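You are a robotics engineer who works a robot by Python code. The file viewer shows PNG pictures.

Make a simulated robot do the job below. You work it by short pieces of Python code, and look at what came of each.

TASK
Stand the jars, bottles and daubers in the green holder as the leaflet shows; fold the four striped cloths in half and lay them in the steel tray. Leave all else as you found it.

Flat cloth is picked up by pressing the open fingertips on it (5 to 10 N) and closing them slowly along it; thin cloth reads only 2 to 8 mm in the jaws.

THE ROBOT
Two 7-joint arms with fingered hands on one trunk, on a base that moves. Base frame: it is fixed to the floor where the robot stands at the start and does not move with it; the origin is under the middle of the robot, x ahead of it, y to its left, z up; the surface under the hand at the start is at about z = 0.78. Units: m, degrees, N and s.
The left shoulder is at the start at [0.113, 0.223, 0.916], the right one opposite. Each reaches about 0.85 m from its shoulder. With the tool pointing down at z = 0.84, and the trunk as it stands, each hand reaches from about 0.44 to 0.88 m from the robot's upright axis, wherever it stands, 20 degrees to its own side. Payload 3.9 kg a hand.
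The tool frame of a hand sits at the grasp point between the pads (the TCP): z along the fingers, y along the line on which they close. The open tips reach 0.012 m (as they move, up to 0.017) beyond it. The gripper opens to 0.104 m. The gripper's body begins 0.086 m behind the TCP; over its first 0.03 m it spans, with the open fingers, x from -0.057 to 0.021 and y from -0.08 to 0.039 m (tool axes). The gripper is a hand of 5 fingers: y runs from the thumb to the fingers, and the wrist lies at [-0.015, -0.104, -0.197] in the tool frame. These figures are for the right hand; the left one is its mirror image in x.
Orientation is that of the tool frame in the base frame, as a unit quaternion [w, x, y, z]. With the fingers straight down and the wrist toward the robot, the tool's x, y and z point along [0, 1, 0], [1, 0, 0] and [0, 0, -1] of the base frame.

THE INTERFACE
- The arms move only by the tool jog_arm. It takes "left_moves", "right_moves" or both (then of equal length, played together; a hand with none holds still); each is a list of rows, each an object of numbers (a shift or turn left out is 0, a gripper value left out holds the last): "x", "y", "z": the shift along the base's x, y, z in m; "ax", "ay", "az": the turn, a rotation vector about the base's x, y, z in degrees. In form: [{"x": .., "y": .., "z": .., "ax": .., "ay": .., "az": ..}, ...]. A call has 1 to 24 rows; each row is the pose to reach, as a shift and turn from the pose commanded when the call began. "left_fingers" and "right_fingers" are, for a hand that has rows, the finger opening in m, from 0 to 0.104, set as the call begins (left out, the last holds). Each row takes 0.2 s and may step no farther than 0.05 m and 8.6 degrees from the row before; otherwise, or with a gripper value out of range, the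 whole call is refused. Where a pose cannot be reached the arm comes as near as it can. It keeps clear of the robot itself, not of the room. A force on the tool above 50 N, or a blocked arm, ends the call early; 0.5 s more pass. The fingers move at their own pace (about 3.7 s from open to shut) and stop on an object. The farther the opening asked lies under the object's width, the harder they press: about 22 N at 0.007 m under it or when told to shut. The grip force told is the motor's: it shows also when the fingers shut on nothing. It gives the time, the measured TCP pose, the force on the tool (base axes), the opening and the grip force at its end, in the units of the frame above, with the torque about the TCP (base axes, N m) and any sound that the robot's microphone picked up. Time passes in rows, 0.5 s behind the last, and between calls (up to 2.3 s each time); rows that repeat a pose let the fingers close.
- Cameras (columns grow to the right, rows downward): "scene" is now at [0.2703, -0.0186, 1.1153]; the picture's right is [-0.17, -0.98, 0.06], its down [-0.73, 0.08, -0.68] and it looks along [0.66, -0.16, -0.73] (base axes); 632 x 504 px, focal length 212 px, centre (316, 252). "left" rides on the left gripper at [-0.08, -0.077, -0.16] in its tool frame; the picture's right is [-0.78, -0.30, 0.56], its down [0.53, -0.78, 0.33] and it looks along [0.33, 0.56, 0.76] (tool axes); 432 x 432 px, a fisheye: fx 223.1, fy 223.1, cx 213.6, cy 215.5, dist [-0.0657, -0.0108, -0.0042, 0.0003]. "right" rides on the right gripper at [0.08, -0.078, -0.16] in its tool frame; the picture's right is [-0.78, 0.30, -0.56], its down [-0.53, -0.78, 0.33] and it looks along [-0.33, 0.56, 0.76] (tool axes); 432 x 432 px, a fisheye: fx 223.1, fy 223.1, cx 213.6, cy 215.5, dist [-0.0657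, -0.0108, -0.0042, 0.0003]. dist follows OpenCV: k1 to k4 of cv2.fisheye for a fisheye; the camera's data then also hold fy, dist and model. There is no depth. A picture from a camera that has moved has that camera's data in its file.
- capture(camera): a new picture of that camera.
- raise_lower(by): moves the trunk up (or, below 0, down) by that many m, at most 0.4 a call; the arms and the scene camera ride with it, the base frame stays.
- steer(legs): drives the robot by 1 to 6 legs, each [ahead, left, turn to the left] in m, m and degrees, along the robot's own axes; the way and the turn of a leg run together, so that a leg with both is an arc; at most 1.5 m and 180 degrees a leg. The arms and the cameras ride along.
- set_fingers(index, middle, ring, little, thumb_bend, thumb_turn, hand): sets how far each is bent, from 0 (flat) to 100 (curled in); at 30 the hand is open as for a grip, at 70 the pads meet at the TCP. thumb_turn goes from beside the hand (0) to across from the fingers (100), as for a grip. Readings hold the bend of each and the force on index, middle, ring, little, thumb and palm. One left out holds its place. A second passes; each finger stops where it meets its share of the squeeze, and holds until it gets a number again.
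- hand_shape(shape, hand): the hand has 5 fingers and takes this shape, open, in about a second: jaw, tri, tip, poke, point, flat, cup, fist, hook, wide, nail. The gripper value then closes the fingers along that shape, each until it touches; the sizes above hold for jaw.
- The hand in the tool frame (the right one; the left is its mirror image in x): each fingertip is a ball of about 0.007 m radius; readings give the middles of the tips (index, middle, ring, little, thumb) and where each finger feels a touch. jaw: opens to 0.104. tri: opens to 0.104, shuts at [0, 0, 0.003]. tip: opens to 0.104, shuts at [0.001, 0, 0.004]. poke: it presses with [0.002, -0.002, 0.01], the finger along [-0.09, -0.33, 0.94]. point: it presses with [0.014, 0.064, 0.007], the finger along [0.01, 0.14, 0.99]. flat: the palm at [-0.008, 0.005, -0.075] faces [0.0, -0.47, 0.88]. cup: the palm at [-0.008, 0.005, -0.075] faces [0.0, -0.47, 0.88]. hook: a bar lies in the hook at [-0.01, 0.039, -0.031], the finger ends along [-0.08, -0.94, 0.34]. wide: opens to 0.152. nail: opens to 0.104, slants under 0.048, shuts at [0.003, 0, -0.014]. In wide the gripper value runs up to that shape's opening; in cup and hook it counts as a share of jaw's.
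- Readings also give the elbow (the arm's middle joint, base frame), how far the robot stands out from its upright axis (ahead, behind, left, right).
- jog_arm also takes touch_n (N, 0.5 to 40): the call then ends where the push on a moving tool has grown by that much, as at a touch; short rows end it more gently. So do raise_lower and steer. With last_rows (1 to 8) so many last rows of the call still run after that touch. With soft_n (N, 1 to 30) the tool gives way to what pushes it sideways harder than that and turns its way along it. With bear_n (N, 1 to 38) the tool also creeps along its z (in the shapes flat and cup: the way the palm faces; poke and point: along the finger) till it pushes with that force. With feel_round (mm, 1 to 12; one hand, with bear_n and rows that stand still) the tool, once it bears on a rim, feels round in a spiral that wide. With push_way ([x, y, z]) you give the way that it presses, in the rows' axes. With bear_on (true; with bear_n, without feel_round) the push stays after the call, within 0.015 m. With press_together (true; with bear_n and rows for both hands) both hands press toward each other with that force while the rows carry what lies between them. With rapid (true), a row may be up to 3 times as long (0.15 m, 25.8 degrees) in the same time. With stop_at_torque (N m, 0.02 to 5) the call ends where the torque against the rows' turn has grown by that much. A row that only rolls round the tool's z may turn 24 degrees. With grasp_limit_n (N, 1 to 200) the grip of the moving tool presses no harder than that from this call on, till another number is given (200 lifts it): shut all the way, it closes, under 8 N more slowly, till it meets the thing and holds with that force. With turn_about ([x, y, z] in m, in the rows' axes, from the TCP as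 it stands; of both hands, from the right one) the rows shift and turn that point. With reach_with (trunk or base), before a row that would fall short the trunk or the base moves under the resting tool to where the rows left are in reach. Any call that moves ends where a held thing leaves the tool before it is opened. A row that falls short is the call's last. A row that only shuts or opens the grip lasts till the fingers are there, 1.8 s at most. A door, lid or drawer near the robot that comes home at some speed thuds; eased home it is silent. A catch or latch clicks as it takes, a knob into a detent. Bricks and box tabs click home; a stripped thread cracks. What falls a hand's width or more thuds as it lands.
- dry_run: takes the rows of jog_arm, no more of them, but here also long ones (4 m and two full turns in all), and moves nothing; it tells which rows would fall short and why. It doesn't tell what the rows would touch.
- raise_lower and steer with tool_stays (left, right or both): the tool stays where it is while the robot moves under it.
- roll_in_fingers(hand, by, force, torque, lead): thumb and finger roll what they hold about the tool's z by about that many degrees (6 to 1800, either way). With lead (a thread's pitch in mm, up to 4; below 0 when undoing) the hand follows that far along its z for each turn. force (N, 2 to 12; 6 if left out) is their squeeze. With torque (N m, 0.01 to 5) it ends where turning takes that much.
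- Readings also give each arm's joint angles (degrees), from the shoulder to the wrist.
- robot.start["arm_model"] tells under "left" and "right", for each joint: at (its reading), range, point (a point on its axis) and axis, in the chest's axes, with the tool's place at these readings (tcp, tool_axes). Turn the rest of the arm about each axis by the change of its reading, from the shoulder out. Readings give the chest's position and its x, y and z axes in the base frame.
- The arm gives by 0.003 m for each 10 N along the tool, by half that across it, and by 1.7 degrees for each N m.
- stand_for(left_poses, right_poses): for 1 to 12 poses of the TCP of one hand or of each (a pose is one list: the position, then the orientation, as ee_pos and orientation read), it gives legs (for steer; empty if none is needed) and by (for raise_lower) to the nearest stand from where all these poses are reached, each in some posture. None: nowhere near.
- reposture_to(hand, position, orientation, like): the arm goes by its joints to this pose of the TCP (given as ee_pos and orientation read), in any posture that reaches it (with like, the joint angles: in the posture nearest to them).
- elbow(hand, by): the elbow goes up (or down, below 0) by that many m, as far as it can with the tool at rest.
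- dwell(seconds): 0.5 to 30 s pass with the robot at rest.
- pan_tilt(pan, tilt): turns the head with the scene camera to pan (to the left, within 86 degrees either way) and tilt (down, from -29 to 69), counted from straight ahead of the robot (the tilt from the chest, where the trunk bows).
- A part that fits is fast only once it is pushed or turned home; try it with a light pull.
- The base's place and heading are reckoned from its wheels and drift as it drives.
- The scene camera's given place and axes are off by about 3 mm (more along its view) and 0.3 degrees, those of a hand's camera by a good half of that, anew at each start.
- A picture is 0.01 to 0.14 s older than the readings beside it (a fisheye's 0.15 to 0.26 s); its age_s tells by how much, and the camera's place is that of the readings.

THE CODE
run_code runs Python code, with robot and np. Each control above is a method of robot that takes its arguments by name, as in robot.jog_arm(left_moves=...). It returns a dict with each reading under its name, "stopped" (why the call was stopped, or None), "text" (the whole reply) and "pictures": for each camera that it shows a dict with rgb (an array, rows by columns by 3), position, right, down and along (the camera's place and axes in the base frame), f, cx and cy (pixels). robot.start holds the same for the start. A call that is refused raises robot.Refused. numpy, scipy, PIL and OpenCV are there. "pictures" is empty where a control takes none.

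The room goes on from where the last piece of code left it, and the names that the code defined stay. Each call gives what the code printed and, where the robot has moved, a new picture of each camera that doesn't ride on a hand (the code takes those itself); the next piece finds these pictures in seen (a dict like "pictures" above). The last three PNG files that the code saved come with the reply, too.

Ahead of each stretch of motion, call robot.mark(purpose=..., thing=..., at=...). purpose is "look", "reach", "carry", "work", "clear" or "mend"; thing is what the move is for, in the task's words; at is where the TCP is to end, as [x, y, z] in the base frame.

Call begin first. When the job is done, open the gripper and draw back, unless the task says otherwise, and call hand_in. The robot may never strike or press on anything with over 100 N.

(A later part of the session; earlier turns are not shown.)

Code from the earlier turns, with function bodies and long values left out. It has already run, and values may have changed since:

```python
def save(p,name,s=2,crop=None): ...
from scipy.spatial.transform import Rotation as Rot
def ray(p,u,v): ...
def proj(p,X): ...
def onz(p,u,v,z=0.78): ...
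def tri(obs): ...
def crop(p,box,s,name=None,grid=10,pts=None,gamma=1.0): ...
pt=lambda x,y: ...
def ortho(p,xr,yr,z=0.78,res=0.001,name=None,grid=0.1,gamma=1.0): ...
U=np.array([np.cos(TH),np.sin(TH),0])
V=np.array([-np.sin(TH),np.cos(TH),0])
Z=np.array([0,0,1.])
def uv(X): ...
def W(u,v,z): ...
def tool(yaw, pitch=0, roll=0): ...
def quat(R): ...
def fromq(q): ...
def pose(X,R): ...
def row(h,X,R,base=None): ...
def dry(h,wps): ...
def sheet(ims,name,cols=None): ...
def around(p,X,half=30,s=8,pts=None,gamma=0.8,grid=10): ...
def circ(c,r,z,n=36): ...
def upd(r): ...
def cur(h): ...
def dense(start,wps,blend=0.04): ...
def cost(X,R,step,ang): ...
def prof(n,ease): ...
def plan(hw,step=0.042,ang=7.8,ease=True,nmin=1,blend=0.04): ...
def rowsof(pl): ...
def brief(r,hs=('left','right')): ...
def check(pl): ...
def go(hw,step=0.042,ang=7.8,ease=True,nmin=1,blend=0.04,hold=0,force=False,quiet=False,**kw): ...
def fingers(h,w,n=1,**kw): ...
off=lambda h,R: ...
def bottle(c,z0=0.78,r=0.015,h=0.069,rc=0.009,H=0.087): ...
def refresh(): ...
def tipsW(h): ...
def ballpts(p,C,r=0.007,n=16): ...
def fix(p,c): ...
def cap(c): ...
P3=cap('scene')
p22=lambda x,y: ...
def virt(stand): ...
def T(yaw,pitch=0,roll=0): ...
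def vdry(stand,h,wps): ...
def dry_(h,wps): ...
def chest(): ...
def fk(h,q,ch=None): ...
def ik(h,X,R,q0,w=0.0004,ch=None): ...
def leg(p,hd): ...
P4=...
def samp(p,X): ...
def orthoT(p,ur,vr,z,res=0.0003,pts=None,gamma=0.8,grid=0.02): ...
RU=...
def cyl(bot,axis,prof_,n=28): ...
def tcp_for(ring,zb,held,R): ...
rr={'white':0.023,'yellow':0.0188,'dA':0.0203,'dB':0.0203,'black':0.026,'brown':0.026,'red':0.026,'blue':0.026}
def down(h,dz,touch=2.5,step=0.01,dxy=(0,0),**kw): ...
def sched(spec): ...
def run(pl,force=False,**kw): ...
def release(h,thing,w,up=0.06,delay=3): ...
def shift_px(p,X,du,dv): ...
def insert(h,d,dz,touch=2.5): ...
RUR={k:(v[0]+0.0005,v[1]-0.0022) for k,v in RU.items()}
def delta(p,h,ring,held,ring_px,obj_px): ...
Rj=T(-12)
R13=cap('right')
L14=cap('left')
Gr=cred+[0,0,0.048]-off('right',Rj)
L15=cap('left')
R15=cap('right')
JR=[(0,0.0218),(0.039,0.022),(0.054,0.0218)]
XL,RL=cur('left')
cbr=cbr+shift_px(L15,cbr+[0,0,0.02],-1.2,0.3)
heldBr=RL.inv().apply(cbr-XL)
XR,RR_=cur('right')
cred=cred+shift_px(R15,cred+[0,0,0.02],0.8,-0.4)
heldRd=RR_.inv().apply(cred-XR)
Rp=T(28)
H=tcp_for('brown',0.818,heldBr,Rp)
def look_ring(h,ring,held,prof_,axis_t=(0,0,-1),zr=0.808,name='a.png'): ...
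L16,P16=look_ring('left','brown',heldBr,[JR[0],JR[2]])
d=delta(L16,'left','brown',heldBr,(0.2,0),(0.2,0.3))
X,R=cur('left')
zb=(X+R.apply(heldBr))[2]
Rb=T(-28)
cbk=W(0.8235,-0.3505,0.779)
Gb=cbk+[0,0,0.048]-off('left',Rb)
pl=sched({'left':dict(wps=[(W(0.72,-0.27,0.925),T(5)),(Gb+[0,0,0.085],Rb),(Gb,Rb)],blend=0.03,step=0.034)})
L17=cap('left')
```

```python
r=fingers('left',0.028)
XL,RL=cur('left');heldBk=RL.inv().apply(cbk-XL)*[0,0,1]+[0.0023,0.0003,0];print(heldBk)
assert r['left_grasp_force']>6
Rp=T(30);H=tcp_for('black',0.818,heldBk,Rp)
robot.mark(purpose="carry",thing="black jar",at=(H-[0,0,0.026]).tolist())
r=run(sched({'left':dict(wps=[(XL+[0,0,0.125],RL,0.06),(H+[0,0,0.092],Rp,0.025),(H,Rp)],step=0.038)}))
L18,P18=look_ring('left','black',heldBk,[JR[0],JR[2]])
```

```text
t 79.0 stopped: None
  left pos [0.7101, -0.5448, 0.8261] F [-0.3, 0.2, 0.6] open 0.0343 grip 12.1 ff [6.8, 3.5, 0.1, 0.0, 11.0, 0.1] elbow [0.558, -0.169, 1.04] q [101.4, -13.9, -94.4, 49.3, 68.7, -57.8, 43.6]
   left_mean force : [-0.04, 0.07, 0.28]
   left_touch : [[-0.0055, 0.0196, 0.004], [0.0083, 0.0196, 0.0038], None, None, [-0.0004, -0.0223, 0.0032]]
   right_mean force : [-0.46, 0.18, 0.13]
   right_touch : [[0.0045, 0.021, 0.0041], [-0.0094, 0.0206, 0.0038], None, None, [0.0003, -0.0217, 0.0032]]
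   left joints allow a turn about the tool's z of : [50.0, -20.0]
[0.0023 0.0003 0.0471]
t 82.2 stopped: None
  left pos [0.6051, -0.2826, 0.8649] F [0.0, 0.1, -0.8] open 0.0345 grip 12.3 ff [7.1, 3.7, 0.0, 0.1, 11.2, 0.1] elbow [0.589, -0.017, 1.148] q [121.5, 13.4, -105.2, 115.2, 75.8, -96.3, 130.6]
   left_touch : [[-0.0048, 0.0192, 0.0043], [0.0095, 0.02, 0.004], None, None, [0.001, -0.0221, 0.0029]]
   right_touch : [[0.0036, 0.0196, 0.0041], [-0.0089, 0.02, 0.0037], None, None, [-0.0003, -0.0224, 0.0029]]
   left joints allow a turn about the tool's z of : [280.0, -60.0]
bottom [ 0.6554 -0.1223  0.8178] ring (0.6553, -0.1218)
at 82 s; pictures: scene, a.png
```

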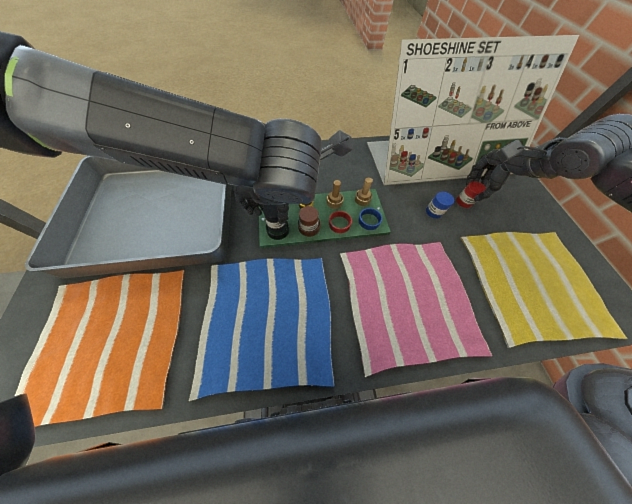

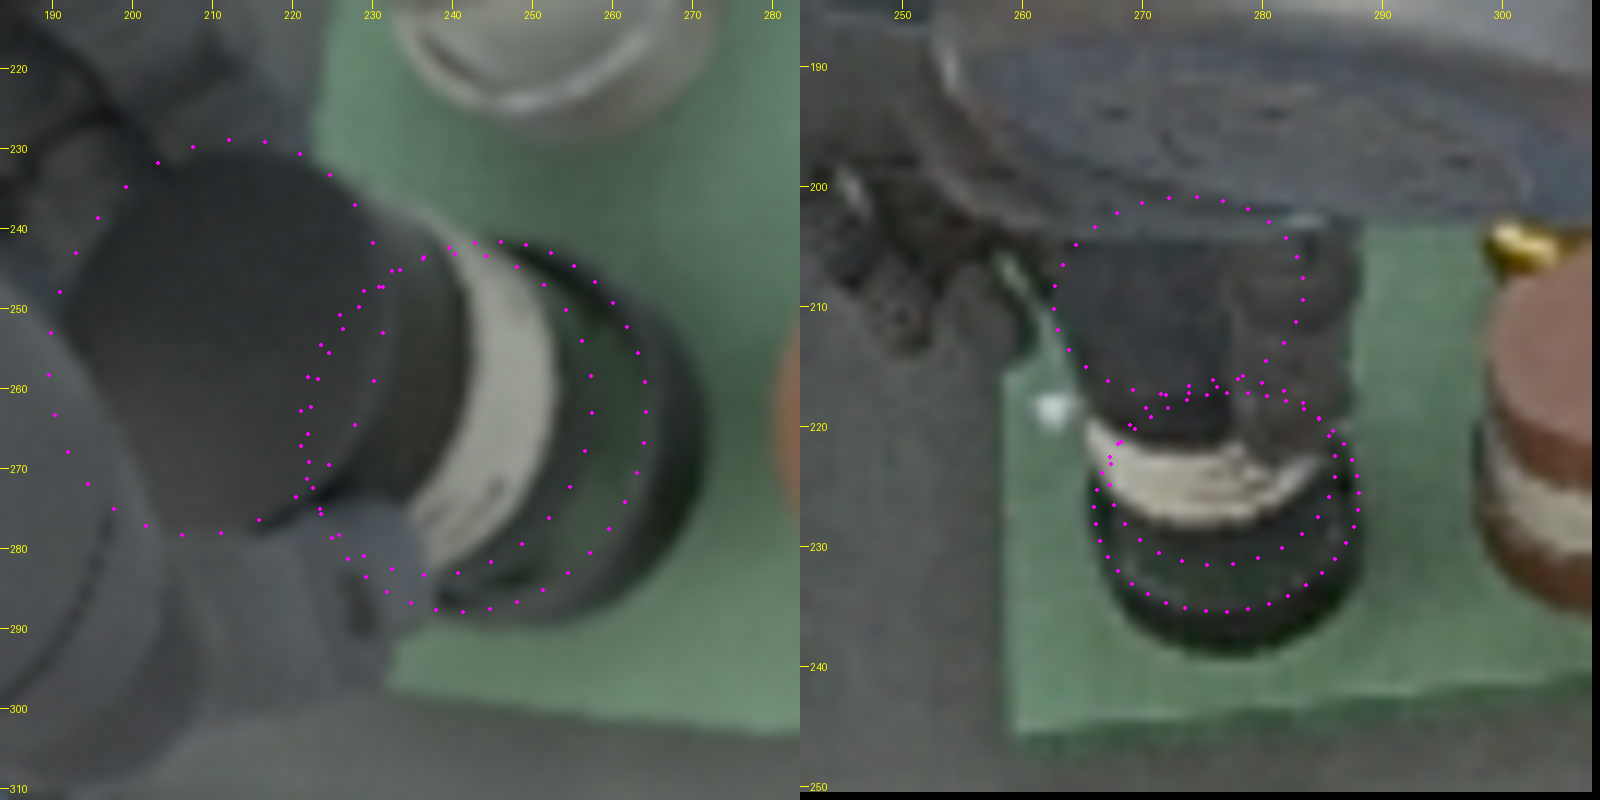

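```python
d=delta(L18,'left','black',heldBk,(0.5,0),(0.8,0.3))
r=insert('left',d,0.031)
X,R=cur('left');zb=(X+R.apply(heldBk))[2];print('bottom',uv(X+R.apply(heldBk)))
assert zb<0.796
r=release('left','black jar',0.054,0.07)
XR,RR_=cur('right');Rp=T(0);H=W(*RUR['red'],0.818)-Rp.apply(heldRd)
robot.mark(purpose="carry",thing="red jar",at=(H-[0,0,0.026]).tolist())
pl=sched({'left':dict(wps=[(W(0.65,0.03,0.95),T(-8,0,-4))]),
 'right':dict(wps=[(XR+[0,0,0.085],RR_,0.03),(H+[0,0,0.048],Rp,0.03),(H,Rp)],step=0.038)})
r=run(pl)
R19,P19=look_ring('right','red',heldRd,[JR[0],JR[2]])
```

```text
delta uv [0.0002 0.0009 0.    ]
t 84.3 stopped: stopped in row 7 (left hand): the force on the tool changed by as much as was asked; the commanded pose now lies on the row's line, as far along as the tool got
  left pos [0.6061, -0.2813, 0.8398] F [0.3, 0.1, 0.8] open 0.035 grip 11.9 ff [8.4, 4.0, 0.0, 0.0, 11.4, 0.1] elbow [0.594, -0.02, 1.133] q [118.6, 13.0, -107.3, 115.5, 72.5, -95.4, 132.3]
   left_touch : [[-0.0041, 0.0199, 0.0042], [0.0089, 0.0193, 0.003], None, None, [-0.0011, -0.0234, 0.003]]
   right_touch : [[0.005, 0.0207, 0.0037], [-0.0085, 0.0199, 0.0047], None, None, [-0.0002, -0.0223, 0.0025]]
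   left joints allow a turn about the tool's z of : [280.0, -80.0]
   stopped in row 7 (left hand) : the force on the tool changed by as much as was asked; the commanded pose now lies on the row's line, as far along as the tool got
bottom [ 0.6561 -0.1208  0.7927]
t 87.2 stopped: None
  left pos [0.6056, -0.2807, 0.9099] F [0.0, -0.1, 0.1] open 0.0537 grip 0.0 ff [0.0, 0.1, 0.1, 0.1, 0.1, 0.0] elbow [0.581, -0.006, 1.168] q [125.4, 15.0, -100.7, 114.2, 80.6, -99.1, 126.5]
   right_touch : [[0.0045, 0.0212, 0.0035], [-0.0086, 0.0203, 0.0045], None, None, [0.0004, -0.0219, 0.0032]]
   left joints allow a turn about the tool's z of : [270.0, -90.0]
t 91.0 stopped: None
  left pos [0.637, -0.1325, 0.9498] F [0.0, 0.0, 0.0] open 0.0537 grip 0.0 ff [0.0, 0.0, 0.1, 0.0, 0.0, 0.0] elbow [0.505, 0.233, 1.117] q [127.4, 60.8, -96.5, 131.1, 78.8, -74.6, 67.3]
  right pos [0.5648, -0.4277, 0.8662] F [-0.1, 0.2, -0.3] open 0.0357 grip 12.5 ff [6.3, 4.2, 0.0, 0.0, 10.3, 0.1] elbow [0.352, -0.69, 0.988] q [87.4, 42.6, -69.8, 131.9, 52.5, -99.9, 78.5]
   right_touch : [[0.0047, 0.0202, 0.0047], [-0.009, 0.0199, 0.0034], None, None, [-0.0001, -0.0229, 0.0038]]
   left joints allow a turn about the tool's z of : [220.0, -140.0]
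   right joints allow a turn about the tool's z of : [90.0, -240.0]
bottom [ 0.6538 -0.278   0.8182] ring (0.6531, -0.275)
at 91 s; pictures: scene, a.png
```

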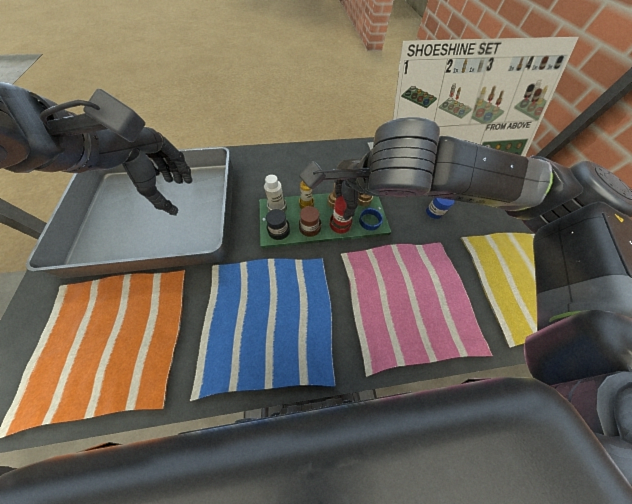

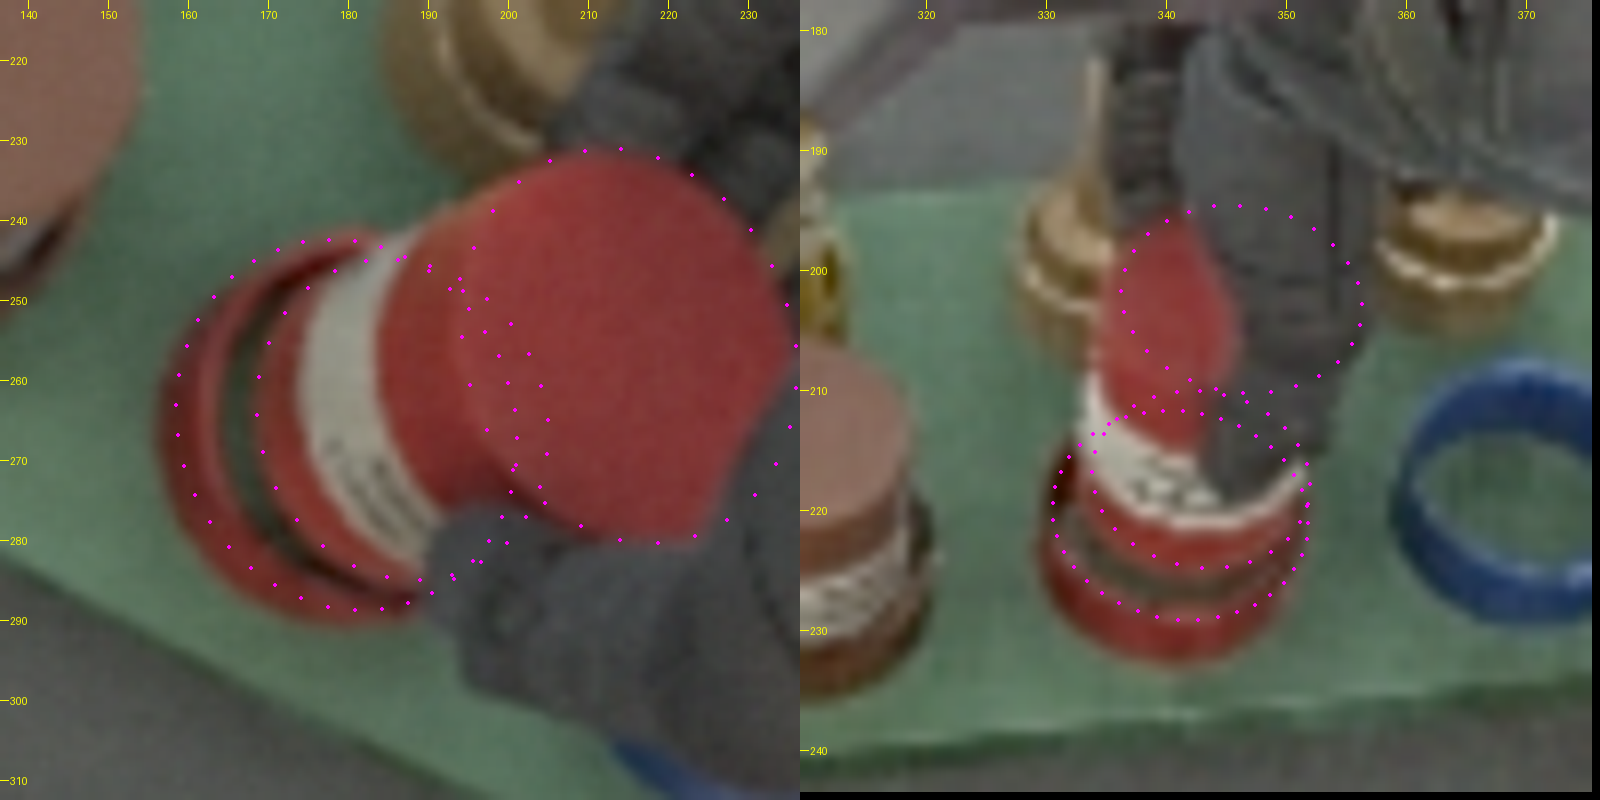

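```python
d=delta(R19,'right','red',heldRd,(3.2,0.2),(-0.3,0.3))
r=insert('right',d,0.031)
X,R=cur('right');zb=(X+R.apply(heldRd))[2];print('bottom',uv(X+R.apply(heldRd)))
assert zb<0.796
r=release('right','red jar',0.054,0.05)
Rb=T(-5);cbl=W(0.6685,-0.5415,0.779);Gb=cbl+[0,0,0.048]-off('right',Rb)
robot.mark(purpose="reach",thing="blue jar",at=Gb.tolist())
r=run(sched({'right':dict(wps=[(Gb+[0,0,0.07],Rb),(Gb,Rb)],blend=0.03,step=0.038)}),right_fingers=0.068)
R20=cap('right')
around(R20,cbl+[0,0,0.035],55,8,np.vstack([cyl(cbl,Z,JR),ballpts(R20,tipsW('right'))]),0.6).save('b.png')
```

```text
delta uv [ 0.0014 -0.0007  0.    ]
t 93.0 stopped: stopped in row 7 (right hand): the force on the tool changed by as much as was asked; the commanded pose now lies on the row's line, as far along as the tool got
  right pos [0.5655, -0.4279, 0.8406] F [0.0, 1.4, 0.9] open 0.0362 grip 12.2 ff [6.8, 4.3, 0.1, 0.1, 10.9, 0.1] elbow [0.346, -0.69, 0.973] q [84.0, 43.2, -71.9, 132.0, 48.1, -97.6, 78.7]
   right_touch : [[0.0037, 0.0197, 0.0044], [-0.0097, 0.0204, 0.0039], None, None, [-0.0008, -0.022, 0.0027]]
   right joints allow a turn about the tool's z of : [90.0, -240.0]
   stopped in row 7 (right hand) : the force on the tool changed by as much as was asked; the commanded pose now lies on the row's line, as far along as the tool got
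bottom [ 0.6545 -0.2779  0.7926]
t 95.5 stopped: None
  right pos [0.5657, -0.4282, 0.8908] F [-0.3, 0.1, -0.1] open 0.0535 grip 0.1 ff [0.0, 0.1, 0.0, 0.0, 0.0, 0.0] elbow [0.357, -0.688, 0.997] q [89.4, 41.8, -66.6, 131.1, 56.2, -102.3, 77.3]
   right joints allow a turn about the tool's z of : [120.0, -240.0]
t 98.5 stopped: None
  right pos [0.5147, -0.6885, 0.8265] F [-0.1, 0.1, 0.1] open 0.0668 grip 0.0 ff [0.1, 0.0, 0.0, 0.0, 0.0, 0.0] elbow [0.119, -0.749, 1.028] q [71.3, 86.3, -62.3, 121.1, 62.3, -61.7, 45.6]
   right joints allow a turn about the tool's z of : [130.0, -200.0]
at 99 s; pictures: scene, b.png
```

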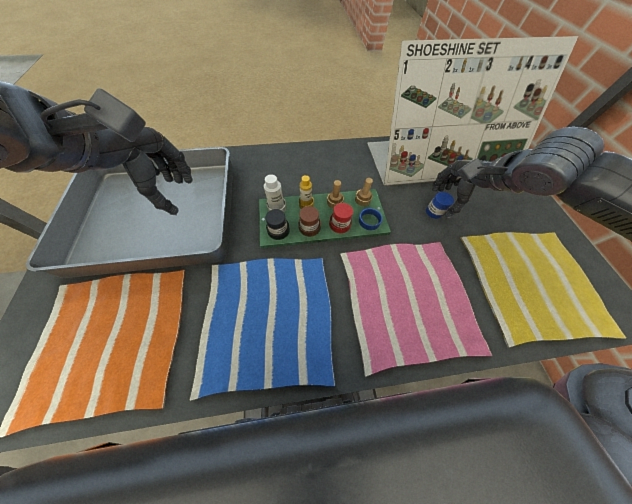

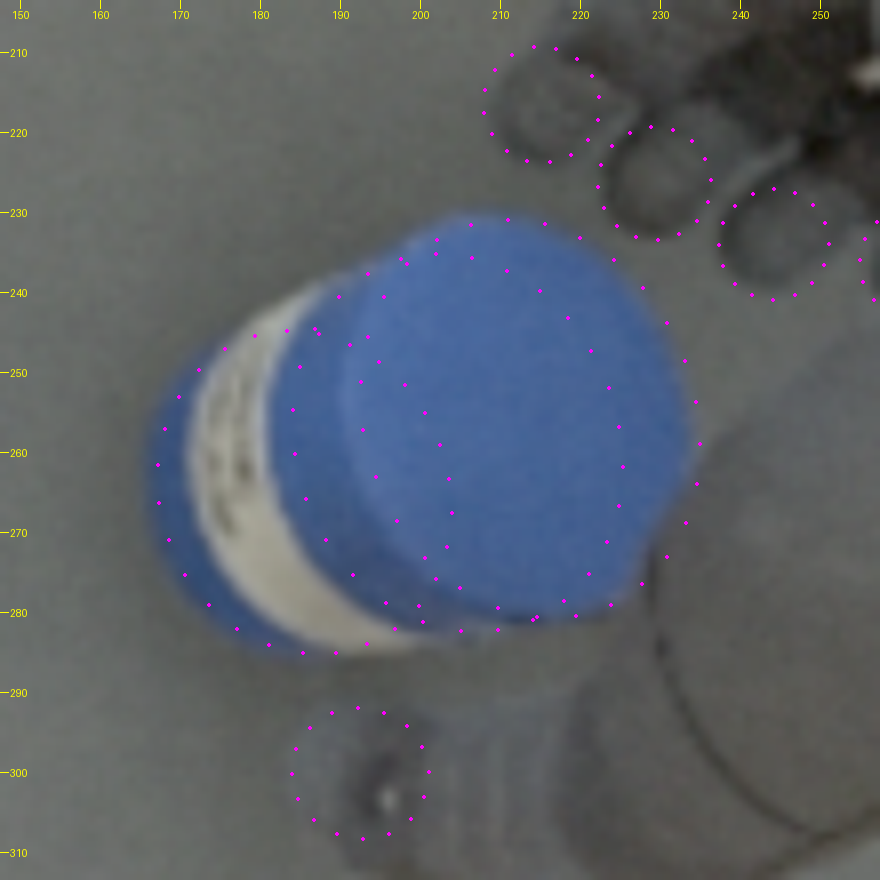

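```python
cbl=cbl+shift_px(R20,cbl+[0,0,0.04],-1.8,-0.2);Gb=cbl+[0,0,0.048]-off('right',Rb)
r=run(sched({'right':dict(wps=[(Gb,Rb)],hold=6)}),right_fingers=0.028)
assert r['right_grasp_force']>6
XR,RR_=cur('right');heldBl=RR_.inv().apply(cbl-XR)*[0,0,1]+[-0.0025,0.0003,0]
Rp=T(0);H=W(RU['blue'][0]+0.0012,RU['blue'][1]-0.003,0.818)-Rp.apply(heldBl)
robot.mark(purpose="carry",thing="blue jar",at=(H-[0,0,0.026]).tolist())
r=run(sched({'right':dict(wps=[(XR+[0,0,0.065],RR_,0.035),(H+[0,0,0.026],Rp,0.02),(H,Rp)],step=0.034)}))
R21,P21=look_ring('right','blue',heldBl,[JR[0],JR[2]])
```

```text
t 100.1 stopped: None
  right pos [0.5147, -0.6855, 0.8274] F [-0.3, 0.1, 0.1] open 0.038 grip 12.0 ff [5.8, 3.9, 0.0, 0.0, 10.1, 0.1] elbow [0.119, -0.749, 1.027] q [71.3, 86.1, -62.2, 121.6, 62.0, -62.2, 46.1]
   left_mean force : [-0.02, 0.11, 0.06]
   right_mean force : [-0.39, 0.0, 0.17]
   right_touch : [[0.0054, 0.0224, 0.0031], [-0.0086, 0.0221, 0.0041], None, None, [-0.0005, -0.0205, 0.003]]
   right joints allow a turn about the tool's z of : [130.0, -200.0]
t 103.0 stopped: None
  right pos [0.546, -0.503, 0.8659] F [-0.1, 0.5, -0.8] open 0.0375 grip 12.3 ff [5.6, 3.9, 0.1, 0.0, 9.8, 0.0] elbow [0.269, -0.732, 0.992] q [83.3, 58.8, -64.5, 134.1, 55.9, -90.7, 67.8]
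   right_touch : [[0.005, 0.0209, 0.0043], [-0.0083, 0.0219, 0.0039], None, None, [-0.0011, -0.021, 0.0028]]
   right joints allow a turn about the tool's z of : [100.0, -230.0]
bottom [ 0.6536 -0.3551  0.8175] ring (0.652, -0.3516)
at 103 s; pictures: scene, a.png
```

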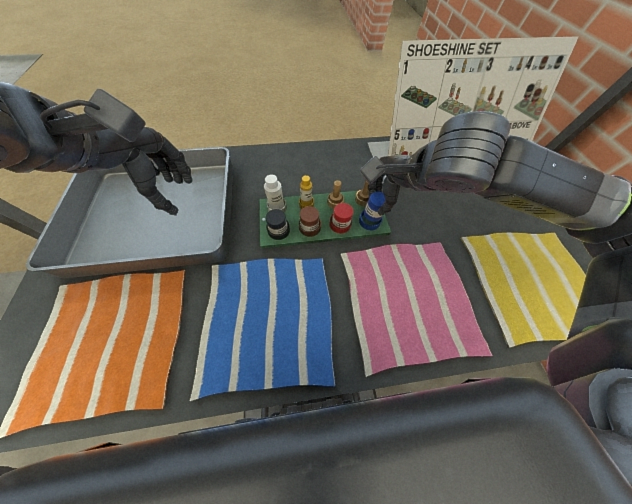

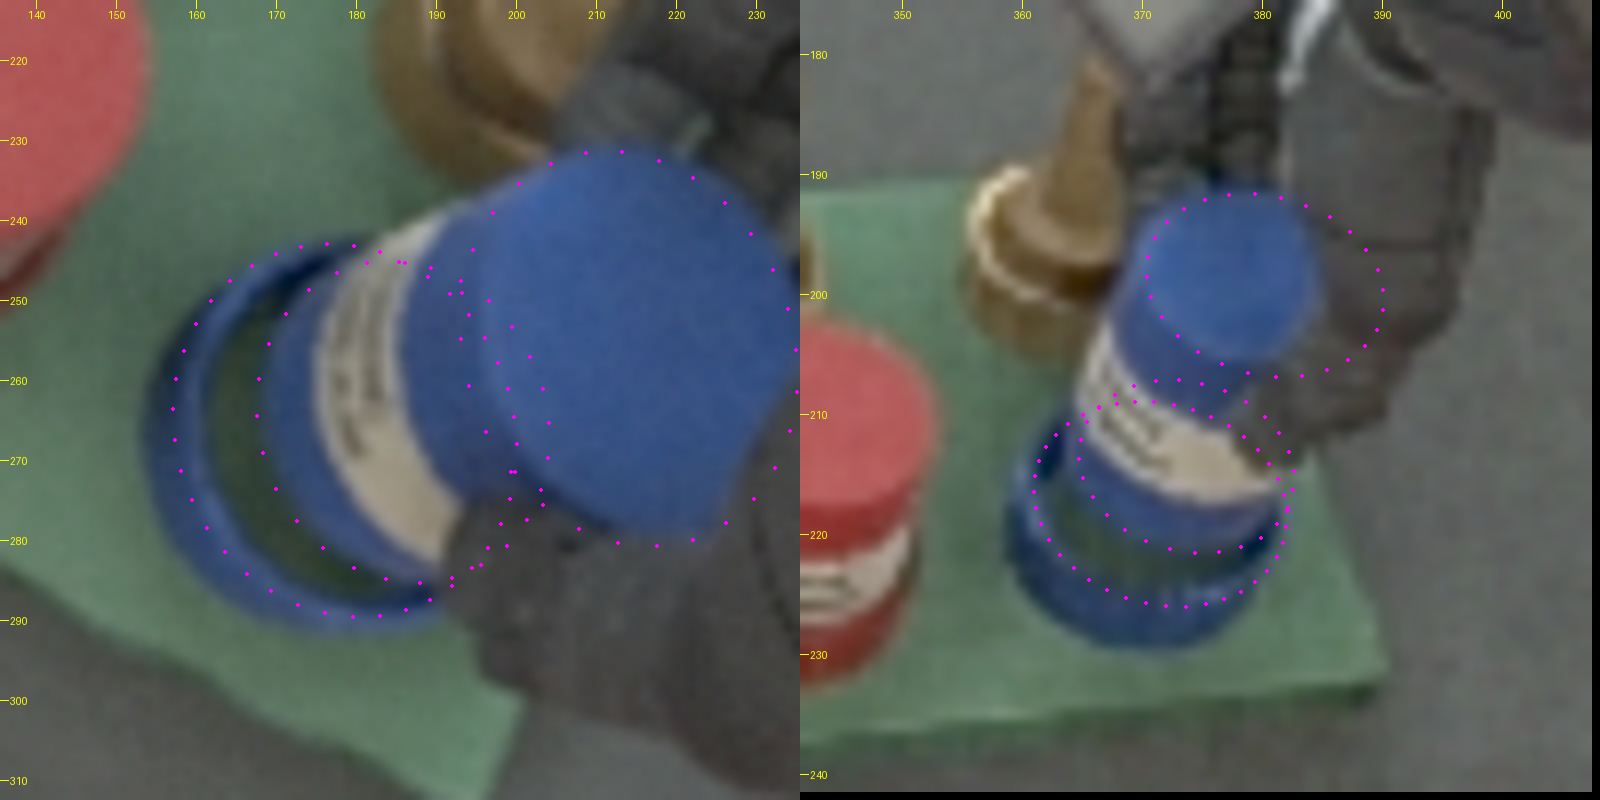

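```python
d=delta(R21,'right','blue',heldBl,(2.8,0.2),(1.0,-0.5))
r=insert('right',d,0.031)
X,R=cur('right');zb=(X+R.apply(heldBl))[2];print('bottom',uv(X+R.apply(heldBl)))
assert zb<0.796
r=release('right','blue jar',0.056,0.10)
P22=cap('scene');R22=cap('right');L22=cap('left')
orthoT(P4,(0.29,0.97),(-0.9,0.44),0.782,0.00085,grid=0.05,gamma=0.9).save('a.png')
crop(R22,(0,90,240,330),5,'b.png',gamma=0.75,grid=0)
crop(P22,(180,240,500,410),5,'c.png',gamma=0.9,grid=0)
```

```text
delta uv [-0.0013  0.0012  0.    ]
t 105.0 stopped: stopped in row 7 (right hand): the force on the tool changed by as much as was asked; the commanded pose now lies on the row's line, as far along as the tool got
  right pos [0.5446, -0.5006, 0.8416] F [-0.1, 0.5, -0.8] open 0.037 grip 12.2 ff [5.3, 4.0, 0.1, 0.0, 9.0, 0.0] elbow [0.265, -0.732, 0.981] q [79.8, 58.9, -66.2, 134.7, 51.6, -88.7, 68.9]
   right_touch : [[0.0053, 0.0206, 0.0044], [-0.0092, 0.0223, 0.0049], None, None, [-0.0002, -0.0209, 0.0034]]
   right joints allow a turn about the tool's z of : [100.0, -230.0]
   stopped in row 7 (right hand) : the force on the tool changed by as much as was asked; the commanded pose now lies on the row's line, as far along as the tool got
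bottom [ 0.6517 -0.3529  0.7932]
t 107.9 stopped: None
  right pos [0.5447, -0.5004, 0.9421] F [-0.3, 0.3, -0.1] open 0.055 grip 0.1 ff [0.1, 0.0, 0.0, 0.0, 0.1, 0.0] elbow [0.292, -0.727, 1.02] q [92.2, 55.2, -57.2, 131.0, 67.6, -99.9, 65.6]
   right joints allow a turn about the tool's z of : [130.0, -220.0]
at 108 s; pictures: scene, a.png, b.png, c.png
```

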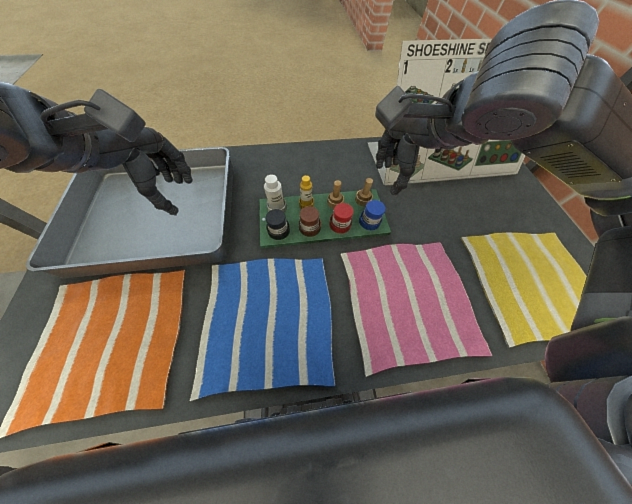

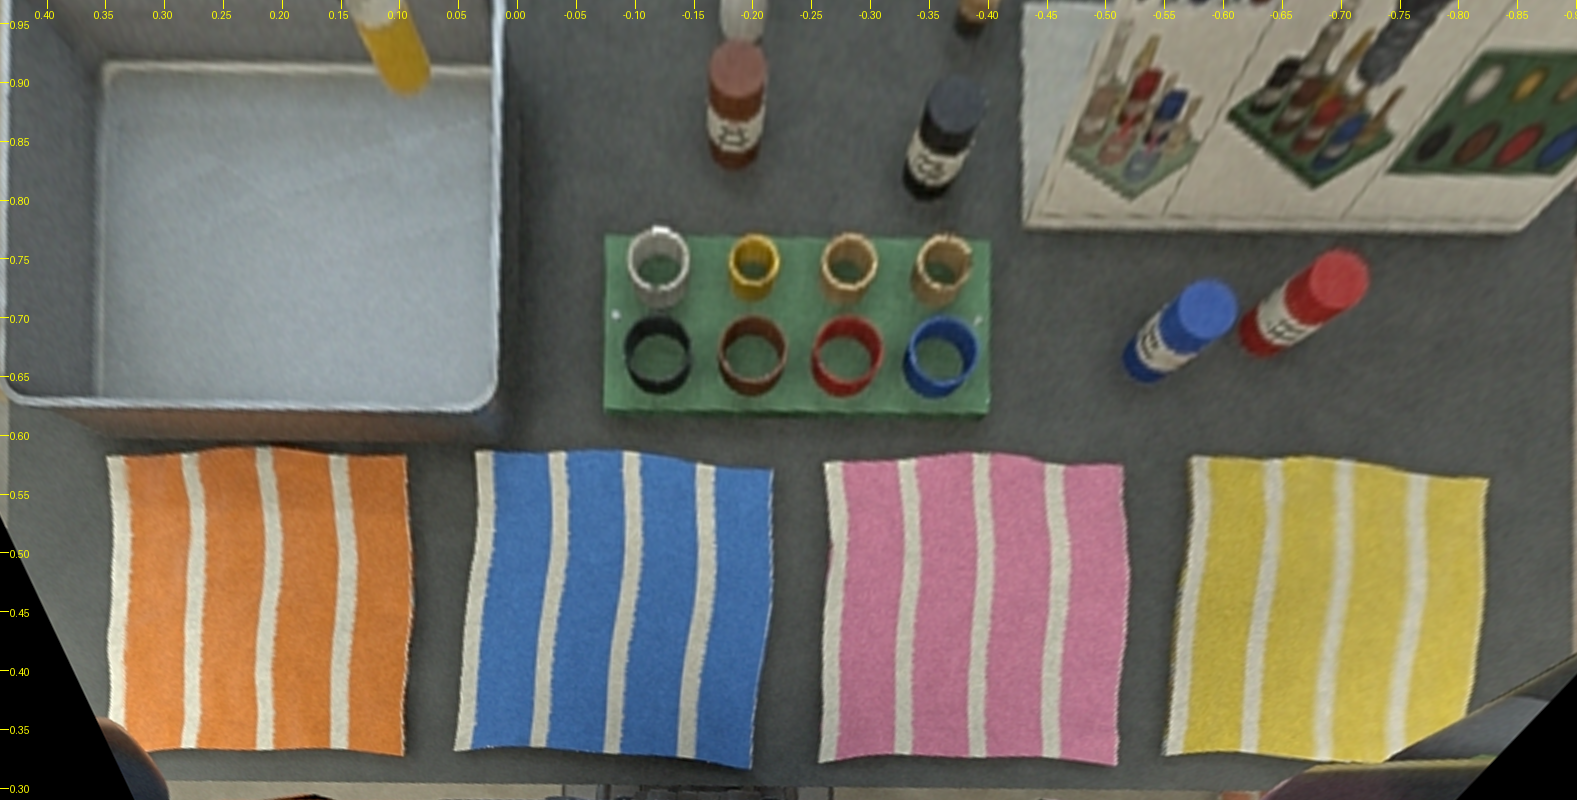

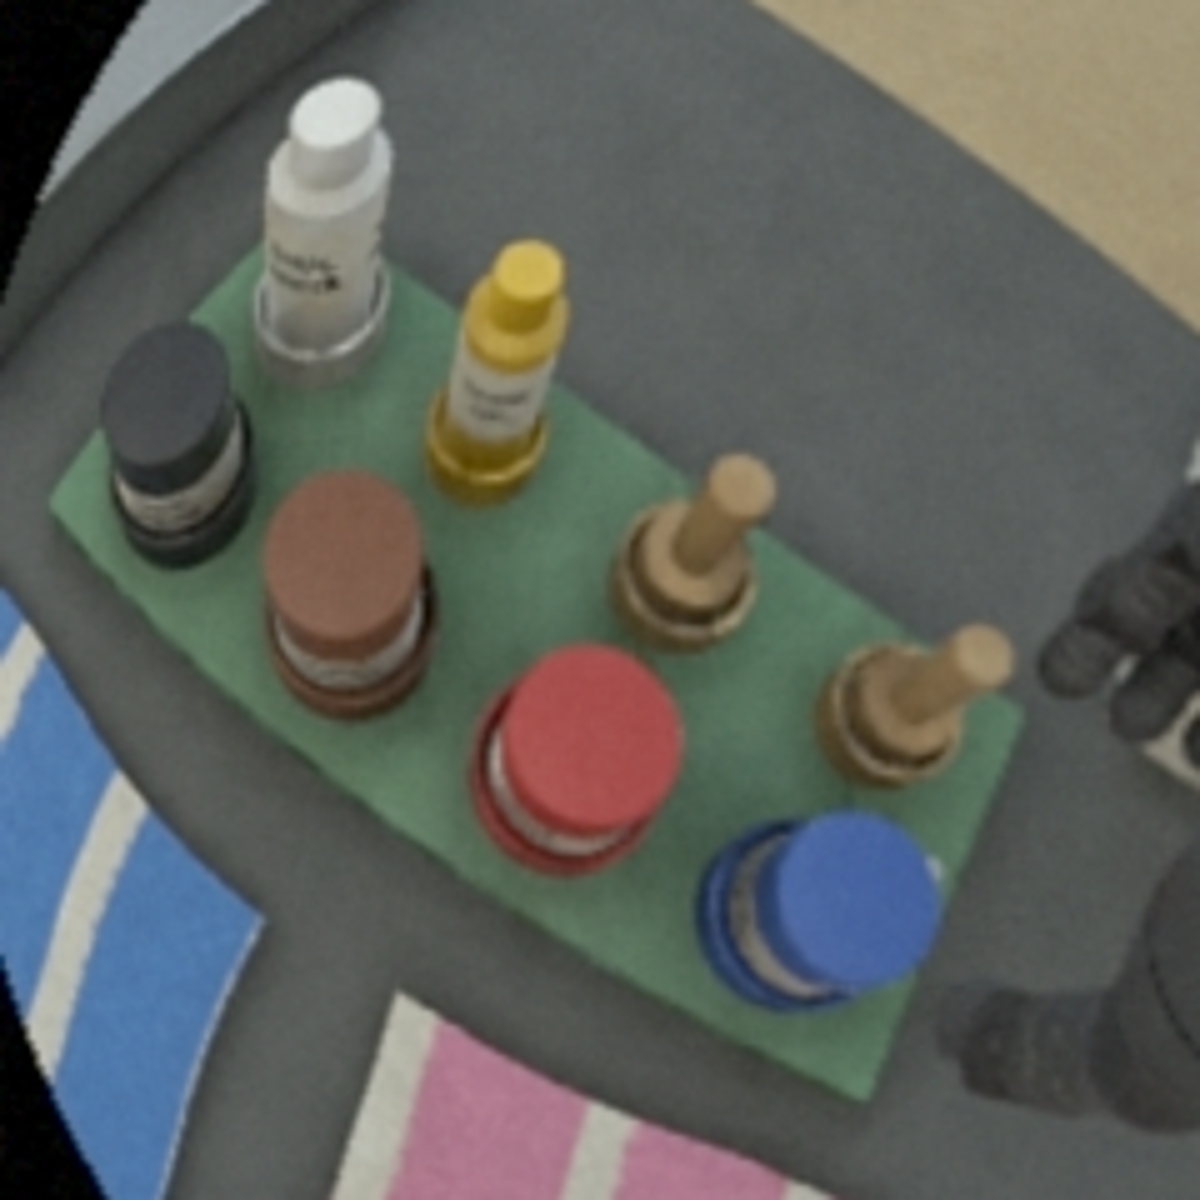

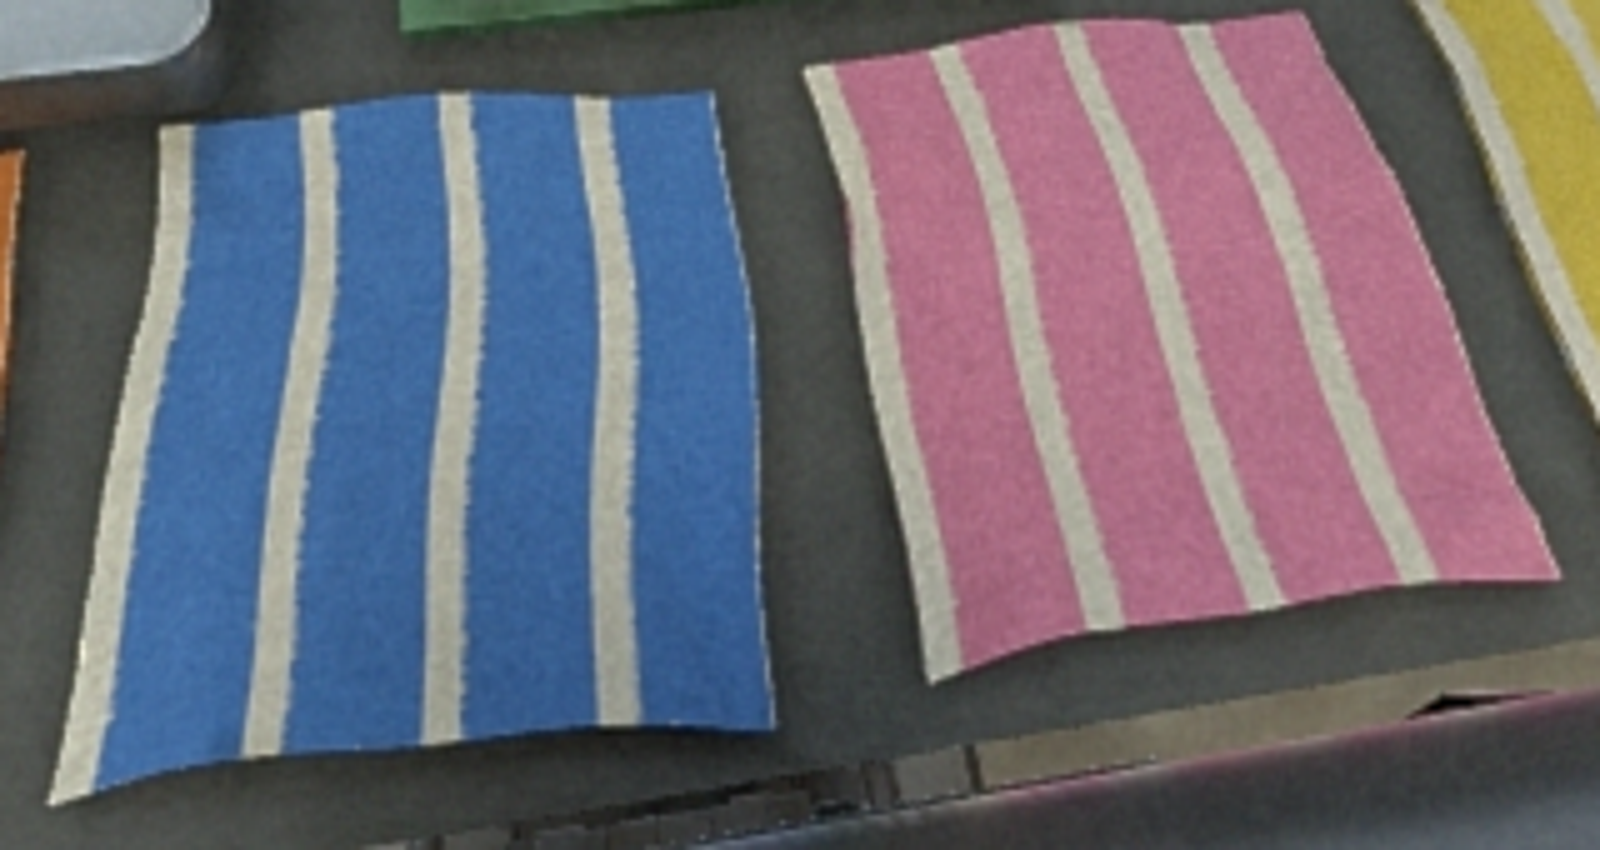

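```python
YW=8;LN=4;HS=0.095
def pair(u,v,z,rot=0,pitch=0,hs=None):
    hs=hs or HS;a=np.radians(rot);s=-np.sin(a)*U+np.cos(a)*V;c=W(u,v,z);Q=Rot.from_rotvec(-s*np.radians(pitch))
    return {'left':(c+hs*s,Q*T(rot-YW,0,-LN)),'right':(c-hs*s,Q*T(rot+YW,0,LN))}
def vdry2(stand,prs):
    f=virt(stand) if stand else (lambda X,R:(X,R))
    r=robot.dry_run(**{h+'_moves':[row(h,*f(*p[h]),cur(h)) for p in prs] for h in('left','right')})
    return '\n'.join(l for l in r['text'].split('\n') if 'fingertips' not in l)
print(pair(0.5,0,0.8,0,20)['right'][1].apply([0,0,1]))
for lat in (0,0.12,-0.12,0.2):
  for d in (0.36,0.40,0.44):
    print(lat,d,vdry2((0,0,0),[pair(0.47,lat,0.93),pair(d,lat,0.88),pair(d,lat,0.785),pair(d,lat,0.99)])[:330])
for lat in(0,0.1,0.18):
  for d in (0.72,0.76,0.80):
    print(lat,d,vdry2((0,0,0),[pair(0.47,0,0.97),pair(d,lat,0.97),pair(d,lat,0.87),pair(d-0.1,lat,0.80)])[:330])
for x,y in [(695,742),(620,760),(560,830),(538,900),(770,770),(828,870)]: print(onz(P3,*p22(x,y),0.25).round(3),end=' ')
```

```text
[ 0.3388 -0.0151 -0.9407]
0 0.36 left hand would fall short: row 2, 3, 4 (row 2: joint 4 at its end (1 is at the shoulder); short by 0.021 m and 0.0 degrees; another posture of the arm reaches the last pose; with reach_with the robot looks for a place from which the rows are in reach)
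right hand would fall short: row 2, 3, 4 (row 2: joint 4 at its end (1 is at 
0 0.4 every row is in reach
0 0.44 every row is in reach
0.12 0.36 left hand would fall short: row 2, 3, 4 (row 2: joint 4 at its end (1 is at the shoulder); short by 0.034 m and 0.0 degrees; another posture of the arm reaches the last pose; with reach_with the robot looks for a place from which the rows are in reach)
0.12 0.4 every row is in reach
0.12 0.44 every row is in reach
-0.12 0.36 right hand would fall short: row 2, 3, 4 (row 2: joint 4 at its end (1 is at the shoulder); short by 0.032 m and 0.0 degrees; another posture of the arm reaches the last pose; with reach_with the robot looks for a place from which the rows are in reach)
-0.12 0.4 every row is in reach
-0.12 0.44 every row is in reach
0.2 0.36 left hand would fall short: row 2, 3, 4 (row 2: joint 4 at its end (1 is at the shoulder); short by 0.006 m and 0.0 degrees; another posture of the arm reaches the last pose; with reach_with the robot looks for a place from which the rows are in reach)
0.2 0.4 every row is in reach
0.2 0.44 every row is in reach
0 0.72 every row is in reach
0 0.76 every row is in reach
0 0.8 left hand would fall short: row 2, 3 (row 2: the arm is stretched; short by 0.022 m and 0.0 degrees; another posture of the arm reaches the last pose; with reach_with the robot looks for a place from which the rows are in reach)
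right hand would fall short: row 2, 3 (row 2: the arm is stretched; short by 0.024 m and 0.0 degrees;
0.1 0.72 every row is in reach
0.1 0.76 right hand would fall short: row 2 (row 2: the arm is stretched; short by 0.006 m and 0.0 degrees; another posture of the arm reaches the last pose; with reach_with the robot looks for a place from which the rows are in reach)
0.1 0.8 left hand would fall short: row 2, 3 (row 2: the arm is stretched; short by 0.017 m and 0.0 degrees; another posture of the arm reaches the last pose; with reach_with the robot looks for a place from which the rows are in reach)
right hand would fall short: row 2, 3 (row 2: the arm is stretched; short by 0.045 m and 0.0 degrees;
0.18 0.72 every row is in reach
0.18 0.76 right hand would fall short: row 2, 3 (row 2: the arm is stretched; short by 0.035 m and 0.0 degrees; another posture of the arm reaches the last pose; with reach_with the robot looks for a place from which the rows are in reach)
0.18 0.8 left hand would fall short: row 2, 3 (row 2: the arm is stretched; short by 0.025 m and 0.0 degrees; another posture of the arm reaches the last pose; with reach_with the robot looks for a place from which the rows are in reach)
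right hand would fall short: row 2, 3, 4 (row 2: the arm is stretched; short by 0.072 m and 0.0 degre
[ 0.248 -0.046  0.25 ] [0.236 0.101 0.25 ] [0.134 0.215 0.25 ] [0.036 0.252 0.25 ] [ 0.179 -0.182  0.25 ] [ 0.008 -0.25   0.25 ]
at 108 s; pictures: scene
```

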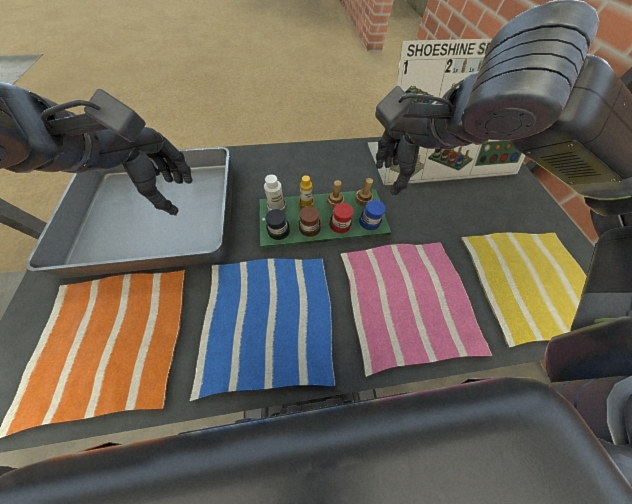

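```python
stand=(0.04,0.06,0)
print(vdry2(stand,[pair(0.454,-0.082,0.88,-3.9),pair(0.454,-0.082,0.785,-3.9),pair(0.454,-0.082,0.97,-3.9),pair(0.62,0.18,0.97),pair(0.62,0.18,0.88),pair(0.77,0.18,0.80),pair(0.77,0.18,0.93),pair(0.456,0.222,0.9),pair(0.456,0.222,0.785)]))
robot.mark(purpose="reach",thing="blue striped cloth",at=pair(0.454,-0.082,0.795,-3.9)['right'][0].tolist())
r=upd(robot.steer(legs=[leg(W(0.04,0.06,0),-14.3)]));brief(r);print(r['robot x, y, heading'],uv(r['robot x, y, heading'][:2]))
P23=cap('scene');R23=cap('right');L23=cap('left')
orthoT(P23,(0.29,0.97),(-0.6,0.44),0.782,0.0007,grid=0.05,gamma=0.9).save('a.png')
sheet([orthoT(p,(0.29,0.66),(-0.28,0.12),0.782,0.0006,grid=0.05,gamma=0.9) for p in(L23,R23)],'b.png')
```

```text
every row is in reach
t 110.3 stopped: None
  left pos [0.5301, 0.1136, 0.9501] F [0.0, -0.1, 0.1] open 0.0537 grip 0.1 ff [0.0, 0.1, 0.0, 0.1, 0.0, 0.1] elbow [0.396, 0.477, 1.117] q [127.4, 60.8, -96.5, 131.1, 78.8, -74.6, 67.3]
  right pos [0.4403, -0.2553, 0.942] F [0.1, 0.2, 0.1] open 0.055 grip 0.0 ff [0.0, 0.0, 0.0, 0.0, 0.0, 0.0] elbow [0.189, -0.484, 1.02] q [92.1, 55.3, -57.2, 131.1, 67.5, -99.8, 65.6]
[0.0573, 0.0495, -14.6] [0.0433 0.0621 0.    ]
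at 110 s; pictures: scene, a.png, b.png
```

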